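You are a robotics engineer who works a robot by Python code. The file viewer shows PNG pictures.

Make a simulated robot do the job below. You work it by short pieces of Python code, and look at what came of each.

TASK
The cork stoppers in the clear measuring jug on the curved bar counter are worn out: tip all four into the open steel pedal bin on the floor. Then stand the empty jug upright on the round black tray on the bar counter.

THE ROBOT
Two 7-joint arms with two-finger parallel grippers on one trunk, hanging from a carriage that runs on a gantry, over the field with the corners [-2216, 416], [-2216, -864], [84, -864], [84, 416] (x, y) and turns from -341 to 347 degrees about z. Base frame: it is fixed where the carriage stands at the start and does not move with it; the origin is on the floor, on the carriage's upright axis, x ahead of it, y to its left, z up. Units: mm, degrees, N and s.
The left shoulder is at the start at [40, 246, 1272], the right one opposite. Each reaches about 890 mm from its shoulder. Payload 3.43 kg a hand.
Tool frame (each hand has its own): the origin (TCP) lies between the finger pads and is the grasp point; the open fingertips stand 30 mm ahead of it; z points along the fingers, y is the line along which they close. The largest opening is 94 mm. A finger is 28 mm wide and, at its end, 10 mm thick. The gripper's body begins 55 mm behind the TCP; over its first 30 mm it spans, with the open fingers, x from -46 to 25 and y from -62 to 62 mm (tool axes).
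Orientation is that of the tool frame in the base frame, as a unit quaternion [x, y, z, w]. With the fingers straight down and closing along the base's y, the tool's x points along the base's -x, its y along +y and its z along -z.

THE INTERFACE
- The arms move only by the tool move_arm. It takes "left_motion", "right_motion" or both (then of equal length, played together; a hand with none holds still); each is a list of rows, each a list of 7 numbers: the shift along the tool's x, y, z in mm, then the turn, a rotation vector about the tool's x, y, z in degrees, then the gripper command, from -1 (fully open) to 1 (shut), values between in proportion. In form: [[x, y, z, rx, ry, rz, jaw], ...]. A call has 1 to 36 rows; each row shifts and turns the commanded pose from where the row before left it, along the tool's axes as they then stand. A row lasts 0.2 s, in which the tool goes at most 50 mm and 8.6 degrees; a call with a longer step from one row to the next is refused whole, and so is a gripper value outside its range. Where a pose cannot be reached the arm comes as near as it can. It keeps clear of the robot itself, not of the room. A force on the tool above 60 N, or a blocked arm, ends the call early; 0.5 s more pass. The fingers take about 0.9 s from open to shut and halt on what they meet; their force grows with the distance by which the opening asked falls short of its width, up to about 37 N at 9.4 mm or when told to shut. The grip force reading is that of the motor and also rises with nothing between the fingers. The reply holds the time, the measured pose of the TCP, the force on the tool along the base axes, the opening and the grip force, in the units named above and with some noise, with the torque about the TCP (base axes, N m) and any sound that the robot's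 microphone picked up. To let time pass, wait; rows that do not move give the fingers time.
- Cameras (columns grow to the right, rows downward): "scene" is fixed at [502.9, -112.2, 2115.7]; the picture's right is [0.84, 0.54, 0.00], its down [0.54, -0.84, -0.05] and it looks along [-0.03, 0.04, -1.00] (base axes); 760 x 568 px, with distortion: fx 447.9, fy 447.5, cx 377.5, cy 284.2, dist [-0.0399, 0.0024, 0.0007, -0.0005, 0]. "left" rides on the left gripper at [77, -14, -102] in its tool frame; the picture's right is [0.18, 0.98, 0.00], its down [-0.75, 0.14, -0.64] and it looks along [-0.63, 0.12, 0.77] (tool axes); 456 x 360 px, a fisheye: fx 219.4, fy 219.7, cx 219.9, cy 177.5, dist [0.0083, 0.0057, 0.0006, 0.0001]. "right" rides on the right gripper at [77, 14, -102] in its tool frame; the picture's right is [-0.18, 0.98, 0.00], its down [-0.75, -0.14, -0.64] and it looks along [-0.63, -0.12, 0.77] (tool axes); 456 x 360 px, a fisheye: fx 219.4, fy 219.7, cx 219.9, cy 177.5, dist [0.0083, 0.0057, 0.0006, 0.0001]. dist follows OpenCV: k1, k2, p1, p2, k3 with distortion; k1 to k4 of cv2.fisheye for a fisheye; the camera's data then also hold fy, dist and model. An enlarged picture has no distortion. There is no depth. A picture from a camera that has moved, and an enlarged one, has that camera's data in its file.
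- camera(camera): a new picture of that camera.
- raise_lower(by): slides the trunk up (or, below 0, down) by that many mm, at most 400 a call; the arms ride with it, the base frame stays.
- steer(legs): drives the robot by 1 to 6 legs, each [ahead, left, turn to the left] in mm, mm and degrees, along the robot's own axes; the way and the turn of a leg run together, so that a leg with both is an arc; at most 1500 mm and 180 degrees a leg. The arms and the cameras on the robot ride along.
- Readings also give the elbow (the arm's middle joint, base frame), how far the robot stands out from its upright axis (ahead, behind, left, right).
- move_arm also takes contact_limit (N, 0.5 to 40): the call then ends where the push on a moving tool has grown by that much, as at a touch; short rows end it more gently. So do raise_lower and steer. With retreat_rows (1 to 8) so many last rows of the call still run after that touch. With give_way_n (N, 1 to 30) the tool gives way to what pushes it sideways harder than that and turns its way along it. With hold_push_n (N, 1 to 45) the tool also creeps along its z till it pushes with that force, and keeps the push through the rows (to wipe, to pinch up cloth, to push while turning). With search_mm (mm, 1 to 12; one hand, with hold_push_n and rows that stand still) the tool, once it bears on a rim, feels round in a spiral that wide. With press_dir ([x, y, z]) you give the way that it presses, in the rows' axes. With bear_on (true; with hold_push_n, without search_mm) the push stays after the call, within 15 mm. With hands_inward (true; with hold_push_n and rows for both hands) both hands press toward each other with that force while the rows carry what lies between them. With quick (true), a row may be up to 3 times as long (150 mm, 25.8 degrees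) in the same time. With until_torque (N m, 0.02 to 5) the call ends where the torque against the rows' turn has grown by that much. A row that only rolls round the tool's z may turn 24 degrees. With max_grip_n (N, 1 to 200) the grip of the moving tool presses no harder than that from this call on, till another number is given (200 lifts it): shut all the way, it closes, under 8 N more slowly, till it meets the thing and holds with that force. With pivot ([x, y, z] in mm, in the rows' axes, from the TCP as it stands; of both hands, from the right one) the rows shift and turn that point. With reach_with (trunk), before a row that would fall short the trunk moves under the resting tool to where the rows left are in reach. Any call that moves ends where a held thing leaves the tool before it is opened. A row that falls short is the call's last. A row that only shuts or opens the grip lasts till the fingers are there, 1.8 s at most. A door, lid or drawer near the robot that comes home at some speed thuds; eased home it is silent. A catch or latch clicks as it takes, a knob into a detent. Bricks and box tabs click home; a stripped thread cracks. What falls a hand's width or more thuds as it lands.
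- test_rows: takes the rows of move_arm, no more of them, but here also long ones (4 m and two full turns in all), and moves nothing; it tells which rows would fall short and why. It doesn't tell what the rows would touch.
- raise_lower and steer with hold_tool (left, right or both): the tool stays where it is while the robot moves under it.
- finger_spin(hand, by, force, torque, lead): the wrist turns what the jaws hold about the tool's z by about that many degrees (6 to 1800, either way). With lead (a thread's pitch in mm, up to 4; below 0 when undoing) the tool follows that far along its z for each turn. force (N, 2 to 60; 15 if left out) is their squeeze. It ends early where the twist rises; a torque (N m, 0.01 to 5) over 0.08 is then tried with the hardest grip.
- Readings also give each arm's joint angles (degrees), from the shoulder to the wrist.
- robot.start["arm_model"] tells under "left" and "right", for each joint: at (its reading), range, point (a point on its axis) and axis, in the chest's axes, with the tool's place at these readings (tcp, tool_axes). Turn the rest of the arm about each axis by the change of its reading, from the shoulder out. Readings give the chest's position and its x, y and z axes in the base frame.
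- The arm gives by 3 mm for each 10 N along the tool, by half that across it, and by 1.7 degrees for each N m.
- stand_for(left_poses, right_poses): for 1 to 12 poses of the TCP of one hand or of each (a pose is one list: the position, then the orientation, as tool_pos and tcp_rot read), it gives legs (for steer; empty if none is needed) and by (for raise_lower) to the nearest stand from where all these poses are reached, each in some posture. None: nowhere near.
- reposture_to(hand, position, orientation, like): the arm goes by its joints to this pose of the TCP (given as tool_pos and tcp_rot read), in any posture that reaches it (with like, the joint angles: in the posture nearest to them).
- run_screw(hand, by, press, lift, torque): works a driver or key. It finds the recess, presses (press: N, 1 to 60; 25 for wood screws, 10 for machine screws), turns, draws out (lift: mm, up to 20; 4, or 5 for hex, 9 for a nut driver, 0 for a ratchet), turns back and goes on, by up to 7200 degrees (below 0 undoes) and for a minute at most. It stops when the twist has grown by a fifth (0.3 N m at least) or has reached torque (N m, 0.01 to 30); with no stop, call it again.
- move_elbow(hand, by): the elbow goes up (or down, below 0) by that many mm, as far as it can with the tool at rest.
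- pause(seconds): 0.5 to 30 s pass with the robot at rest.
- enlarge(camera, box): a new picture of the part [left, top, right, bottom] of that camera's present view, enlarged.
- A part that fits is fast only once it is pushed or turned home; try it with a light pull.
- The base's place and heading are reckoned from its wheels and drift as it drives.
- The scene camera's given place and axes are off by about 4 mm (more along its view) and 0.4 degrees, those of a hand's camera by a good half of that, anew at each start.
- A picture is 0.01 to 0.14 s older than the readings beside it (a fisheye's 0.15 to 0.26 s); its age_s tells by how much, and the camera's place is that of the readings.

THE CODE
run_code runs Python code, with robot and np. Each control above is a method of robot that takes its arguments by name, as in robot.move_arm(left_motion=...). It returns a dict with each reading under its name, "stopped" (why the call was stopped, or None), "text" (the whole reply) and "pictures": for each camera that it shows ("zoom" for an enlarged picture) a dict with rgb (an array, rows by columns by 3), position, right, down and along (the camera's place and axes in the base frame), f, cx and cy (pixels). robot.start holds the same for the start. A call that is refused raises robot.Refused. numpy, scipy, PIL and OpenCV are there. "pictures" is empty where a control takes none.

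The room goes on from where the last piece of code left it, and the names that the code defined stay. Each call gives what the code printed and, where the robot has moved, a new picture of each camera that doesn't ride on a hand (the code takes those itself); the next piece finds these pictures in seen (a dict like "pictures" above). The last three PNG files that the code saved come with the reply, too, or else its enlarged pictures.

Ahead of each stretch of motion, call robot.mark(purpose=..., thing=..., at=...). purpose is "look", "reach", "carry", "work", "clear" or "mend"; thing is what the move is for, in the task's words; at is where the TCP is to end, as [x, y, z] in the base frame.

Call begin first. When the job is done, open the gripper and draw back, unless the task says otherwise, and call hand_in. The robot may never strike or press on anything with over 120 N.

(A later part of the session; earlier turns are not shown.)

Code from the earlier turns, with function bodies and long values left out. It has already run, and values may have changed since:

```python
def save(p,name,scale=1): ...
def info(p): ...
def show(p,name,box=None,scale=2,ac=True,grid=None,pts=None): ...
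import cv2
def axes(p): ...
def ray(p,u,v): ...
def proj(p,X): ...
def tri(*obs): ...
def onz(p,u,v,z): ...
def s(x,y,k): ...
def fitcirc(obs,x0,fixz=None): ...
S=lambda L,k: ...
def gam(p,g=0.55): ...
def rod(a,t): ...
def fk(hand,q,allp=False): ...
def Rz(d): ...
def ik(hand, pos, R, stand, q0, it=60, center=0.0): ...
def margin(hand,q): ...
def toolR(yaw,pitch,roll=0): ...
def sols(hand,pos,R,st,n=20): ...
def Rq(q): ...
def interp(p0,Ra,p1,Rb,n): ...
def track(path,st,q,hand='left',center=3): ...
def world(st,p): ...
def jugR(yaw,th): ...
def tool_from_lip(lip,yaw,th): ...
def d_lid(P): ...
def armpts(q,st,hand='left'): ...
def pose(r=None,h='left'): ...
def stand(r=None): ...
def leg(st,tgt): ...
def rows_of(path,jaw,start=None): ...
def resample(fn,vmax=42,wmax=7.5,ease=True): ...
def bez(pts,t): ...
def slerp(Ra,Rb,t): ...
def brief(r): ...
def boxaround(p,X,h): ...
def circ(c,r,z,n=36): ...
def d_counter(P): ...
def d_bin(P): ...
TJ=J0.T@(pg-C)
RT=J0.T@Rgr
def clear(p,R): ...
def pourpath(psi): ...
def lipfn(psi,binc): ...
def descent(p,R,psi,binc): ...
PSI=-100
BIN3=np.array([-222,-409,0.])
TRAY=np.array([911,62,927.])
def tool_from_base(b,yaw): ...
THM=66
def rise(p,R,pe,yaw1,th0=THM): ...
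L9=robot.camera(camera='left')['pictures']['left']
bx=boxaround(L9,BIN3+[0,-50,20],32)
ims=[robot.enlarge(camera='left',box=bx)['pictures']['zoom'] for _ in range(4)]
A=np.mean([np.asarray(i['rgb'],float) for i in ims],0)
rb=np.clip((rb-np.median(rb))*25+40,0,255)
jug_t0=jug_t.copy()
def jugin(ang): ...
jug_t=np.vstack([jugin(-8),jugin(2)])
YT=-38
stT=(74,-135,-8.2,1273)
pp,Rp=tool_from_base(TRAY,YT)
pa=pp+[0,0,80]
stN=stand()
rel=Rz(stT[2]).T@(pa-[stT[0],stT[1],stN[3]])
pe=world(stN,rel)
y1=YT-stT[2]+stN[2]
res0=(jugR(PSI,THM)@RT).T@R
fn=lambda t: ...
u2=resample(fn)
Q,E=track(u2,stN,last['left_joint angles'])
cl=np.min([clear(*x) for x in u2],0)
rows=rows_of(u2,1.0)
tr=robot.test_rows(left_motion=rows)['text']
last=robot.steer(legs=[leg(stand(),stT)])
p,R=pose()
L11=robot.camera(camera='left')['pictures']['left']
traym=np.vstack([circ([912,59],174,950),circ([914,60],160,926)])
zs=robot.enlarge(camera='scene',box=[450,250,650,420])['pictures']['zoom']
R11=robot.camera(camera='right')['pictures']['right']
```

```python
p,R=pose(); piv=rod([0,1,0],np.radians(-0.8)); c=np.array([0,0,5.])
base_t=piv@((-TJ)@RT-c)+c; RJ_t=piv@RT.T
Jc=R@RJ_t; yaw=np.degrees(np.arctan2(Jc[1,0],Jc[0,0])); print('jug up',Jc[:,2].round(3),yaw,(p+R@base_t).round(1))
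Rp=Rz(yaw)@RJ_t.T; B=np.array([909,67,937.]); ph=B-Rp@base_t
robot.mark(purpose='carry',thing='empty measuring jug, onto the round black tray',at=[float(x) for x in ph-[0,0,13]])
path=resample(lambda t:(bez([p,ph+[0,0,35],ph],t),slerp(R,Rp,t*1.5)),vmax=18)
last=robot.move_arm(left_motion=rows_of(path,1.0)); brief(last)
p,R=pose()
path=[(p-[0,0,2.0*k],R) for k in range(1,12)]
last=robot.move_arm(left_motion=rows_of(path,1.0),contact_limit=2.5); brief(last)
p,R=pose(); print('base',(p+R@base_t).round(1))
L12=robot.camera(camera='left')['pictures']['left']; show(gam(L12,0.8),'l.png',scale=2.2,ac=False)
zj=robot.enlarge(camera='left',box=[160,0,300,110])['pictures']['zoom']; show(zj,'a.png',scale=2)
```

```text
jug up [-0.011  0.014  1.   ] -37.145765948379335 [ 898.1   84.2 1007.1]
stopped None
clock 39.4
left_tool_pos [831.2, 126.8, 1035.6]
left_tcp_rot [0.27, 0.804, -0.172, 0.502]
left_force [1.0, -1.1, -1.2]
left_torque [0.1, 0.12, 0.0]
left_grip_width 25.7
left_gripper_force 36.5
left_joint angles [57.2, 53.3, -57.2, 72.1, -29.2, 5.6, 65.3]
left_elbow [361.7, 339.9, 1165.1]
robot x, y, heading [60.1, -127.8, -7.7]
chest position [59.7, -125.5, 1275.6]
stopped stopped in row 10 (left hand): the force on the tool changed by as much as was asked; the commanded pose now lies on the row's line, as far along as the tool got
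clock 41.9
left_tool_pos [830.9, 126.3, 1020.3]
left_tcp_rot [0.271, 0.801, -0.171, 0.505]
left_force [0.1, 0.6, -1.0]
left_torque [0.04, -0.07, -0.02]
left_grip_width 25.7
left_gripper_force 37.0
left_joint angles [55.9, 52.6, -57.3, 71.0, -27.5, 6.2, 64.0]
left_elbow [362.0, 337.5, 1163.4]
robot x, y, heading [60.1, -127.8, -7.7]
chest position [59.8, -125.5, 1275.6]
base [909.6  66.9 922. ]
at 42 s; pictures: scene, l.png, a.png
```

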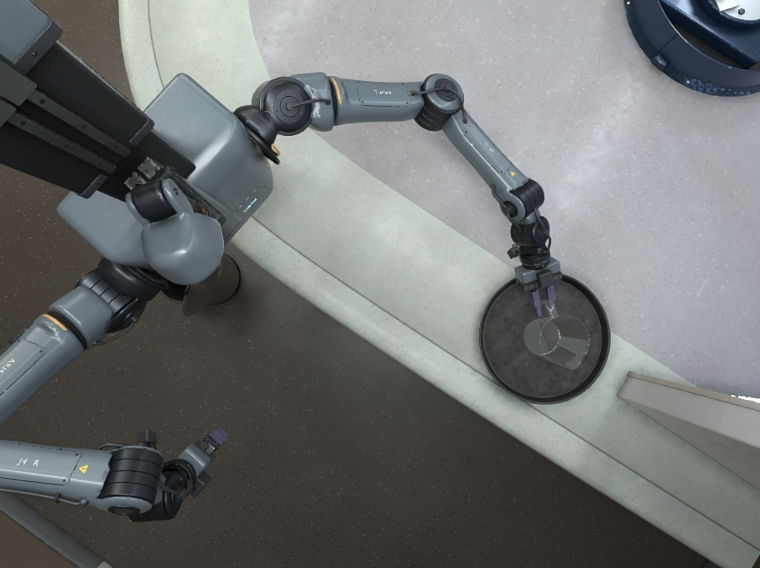

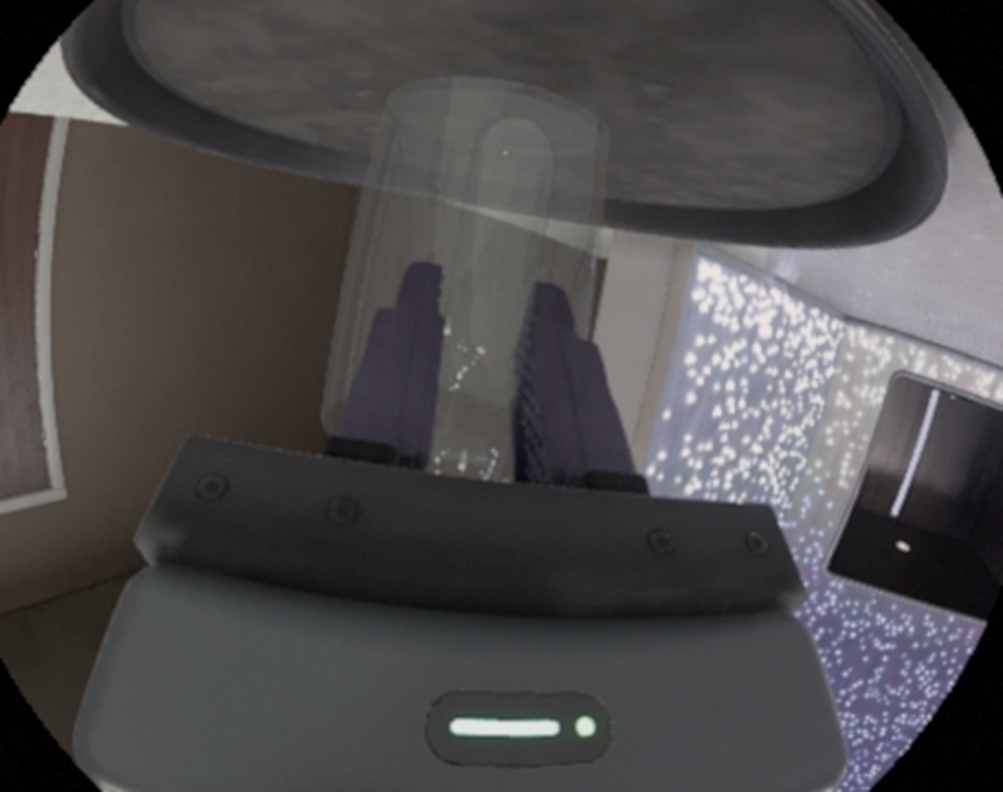

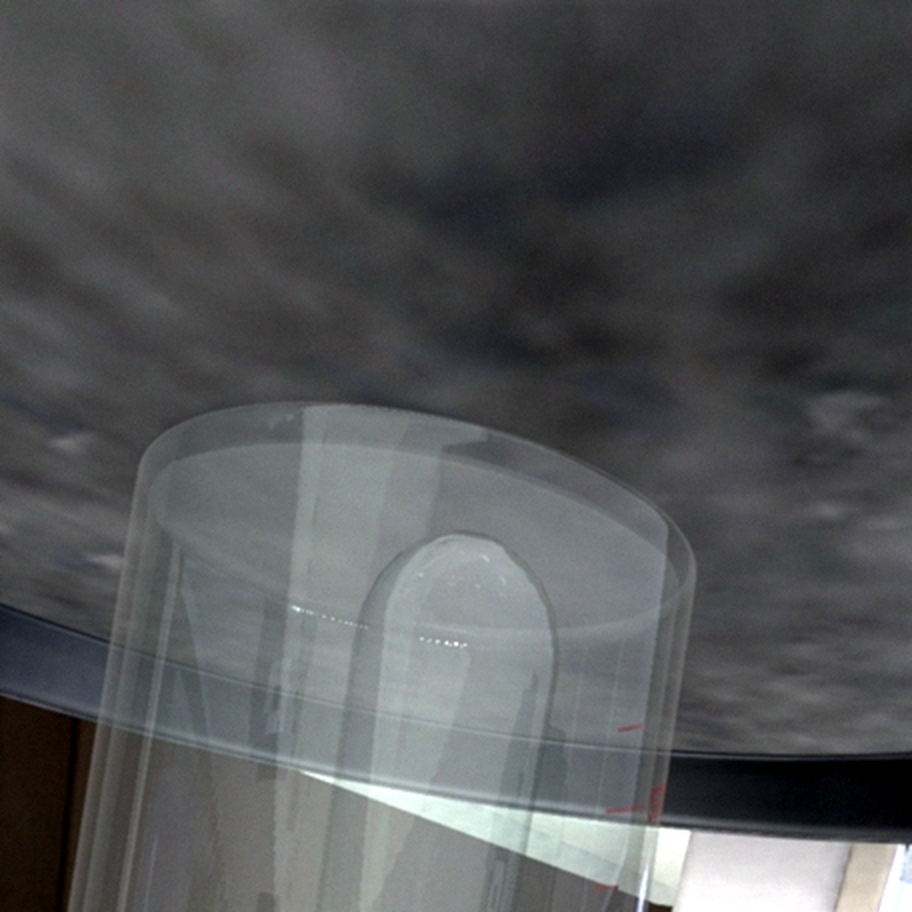

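```python
p,R=pose(); pe=p-120*R[:,2]+[0,0,50]
robot.mark(purpose='clear',thing='empty measuring jug',at=[float(x) for x in pe])
path=resample(lambda t:(bez([p,p-75*R[:,2],pe],t),R),vmax=28)
rows=rows_of(path,-1.0); print(robot.test_rows(left_motion=rows)['text'])
last=robot.move_arm(left_motion=[[0,0,0,0,0,0,-0.4]]); print(last['left_grip_width'],last['stopped'])
if last['left_grip_width']>55:
    last=robot.move_arm(left_motion=rows); brief(last); print([l for l in last['text'].split('\n') if 'heard' in l])
L13=robot.camera(camera='left')['pictures']['left']; save({'rgb':np.asarray(L13['rgb'])[::-1,::-1]},'l.png',2)
zs=robot.enlarge(camera='scene',box=[450,250,650,420])['pictures']['zoom']
B0=np.array([914,59,922.])
show(gam(zs,0.8),'b.png',scale=1.5,ac=False,pts=proj(zs,np.vstack([circ(B0,51,922),circ(B0,60,1070)])))
zb4=robot.enlarge(camera='scene',box=[100,190,330,400])['pictures']['zoom']; show(gam(zb4,0.7),'a.png',scale=1.3,ac=False)
```

```text
every row is in reach
65.6 None
stopped None
clock 44.9
left_tool_pos [744.7, 191.6, 1124.7]
left_tcp_rot [0.269, 0.804, -0.17, 0.502]
left_force [-1.0, 0.0, -0.1]
left_torque [0.02, 0.0, 0.0]
left_grip_width 93.5
left_gripper_force 0.0
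left_joint angles [52.5, 73.9, -48.5, 94.3, -33.6, 7.0, 76.3]
left_elbow [281.0, 414.4, 1222.1]
robot x, y, heading [60.1, -127.8, -7.7]
chest position [59.7, -125.5, 1275.6]
[]
at 45 s; pictures: scene, l.png, b.png, a.png
```

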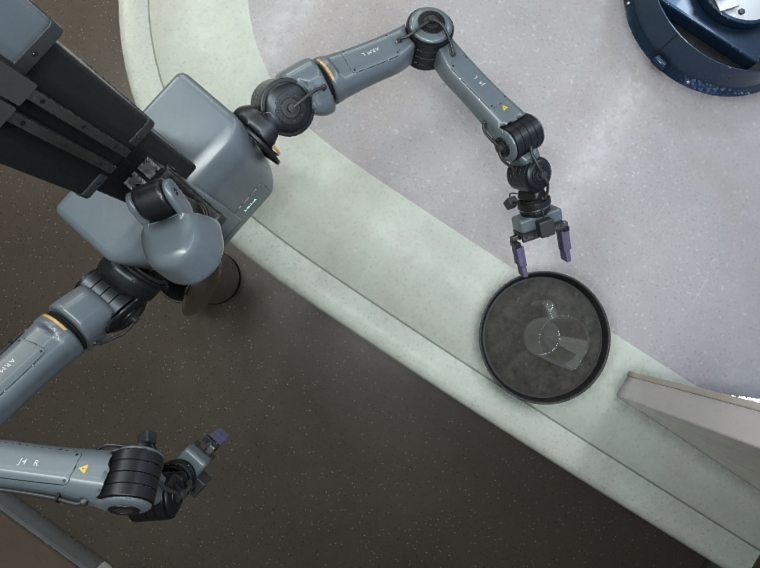

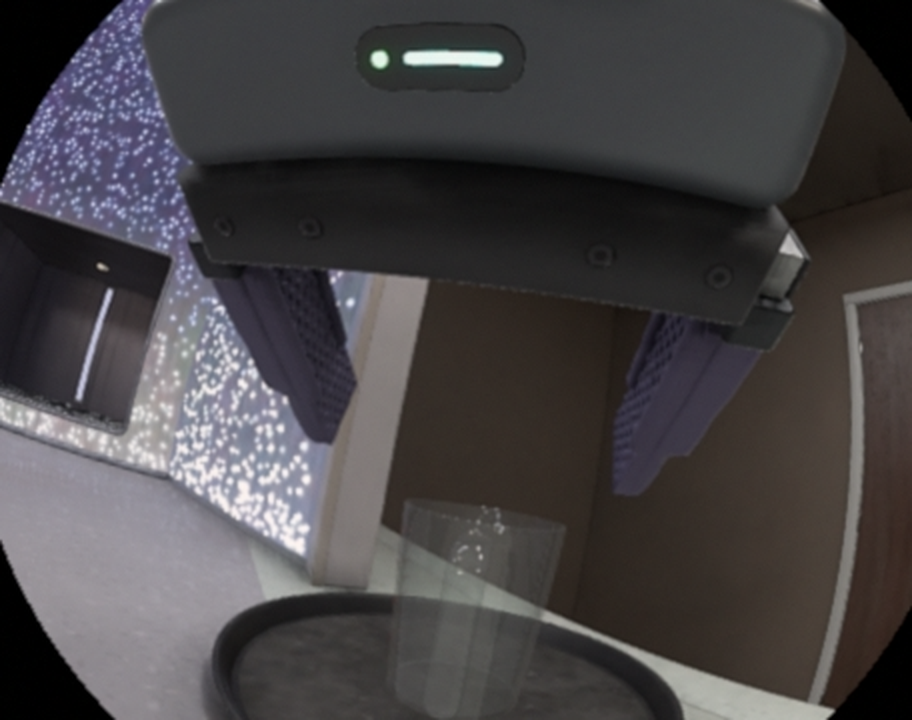

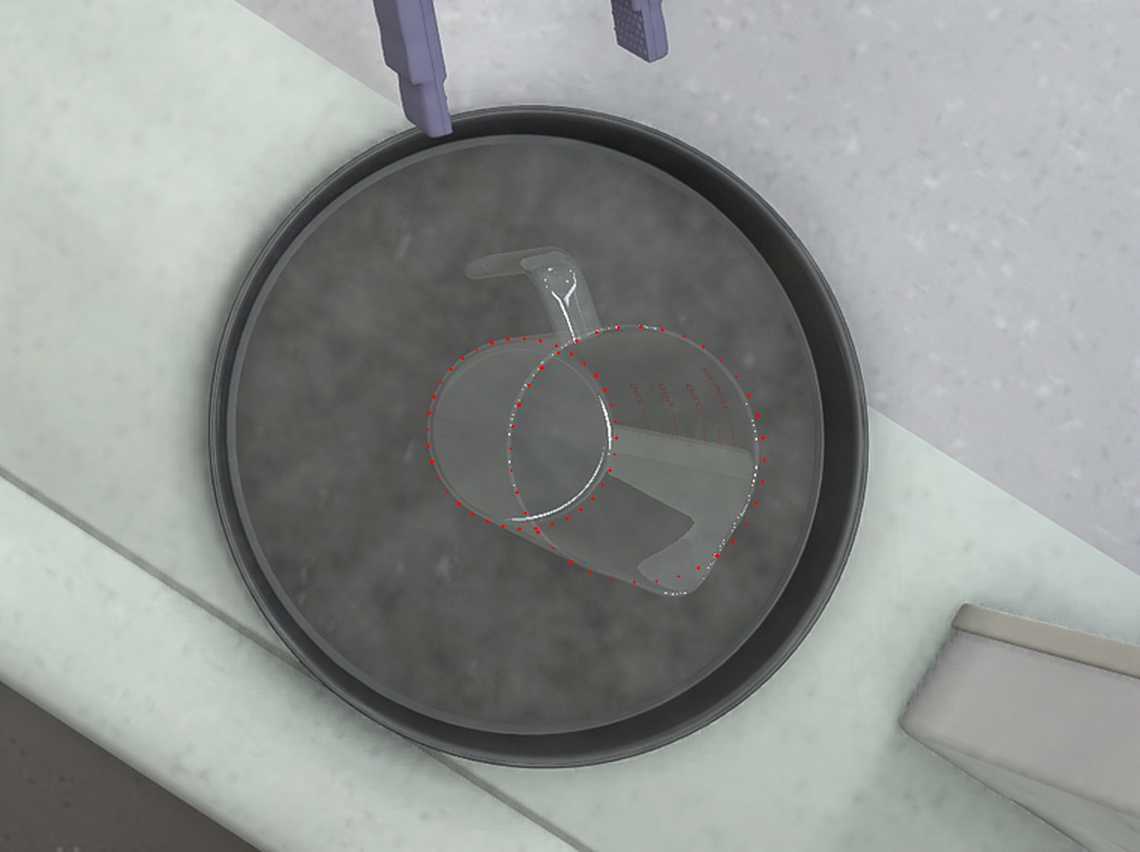

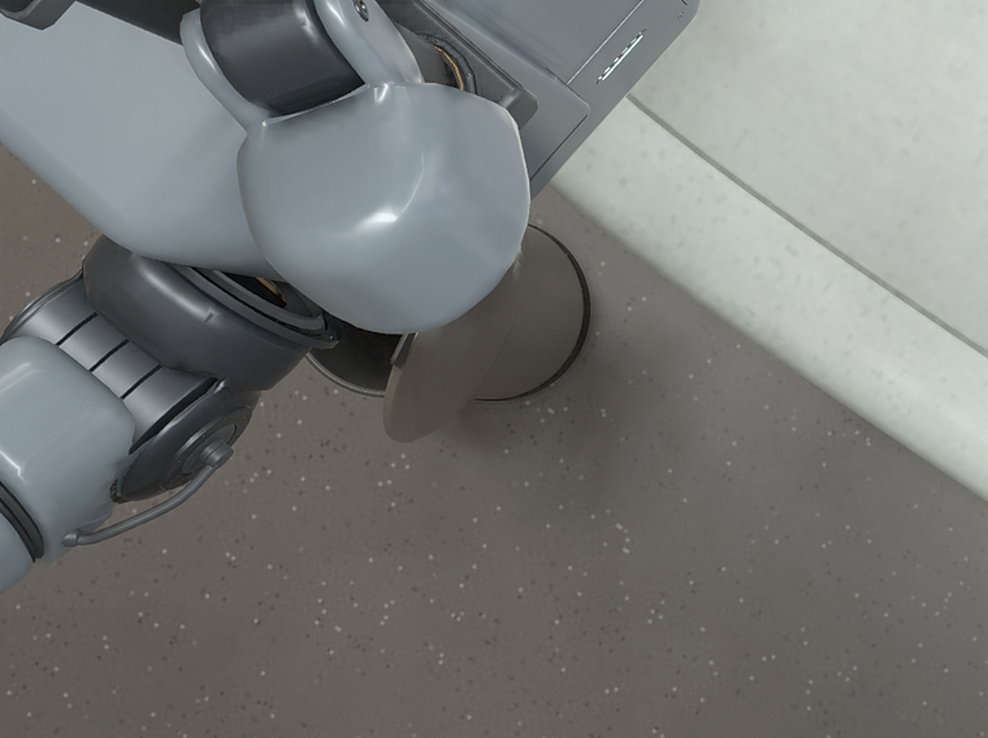

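Request:
hand_in()

```text
Handed in.
```

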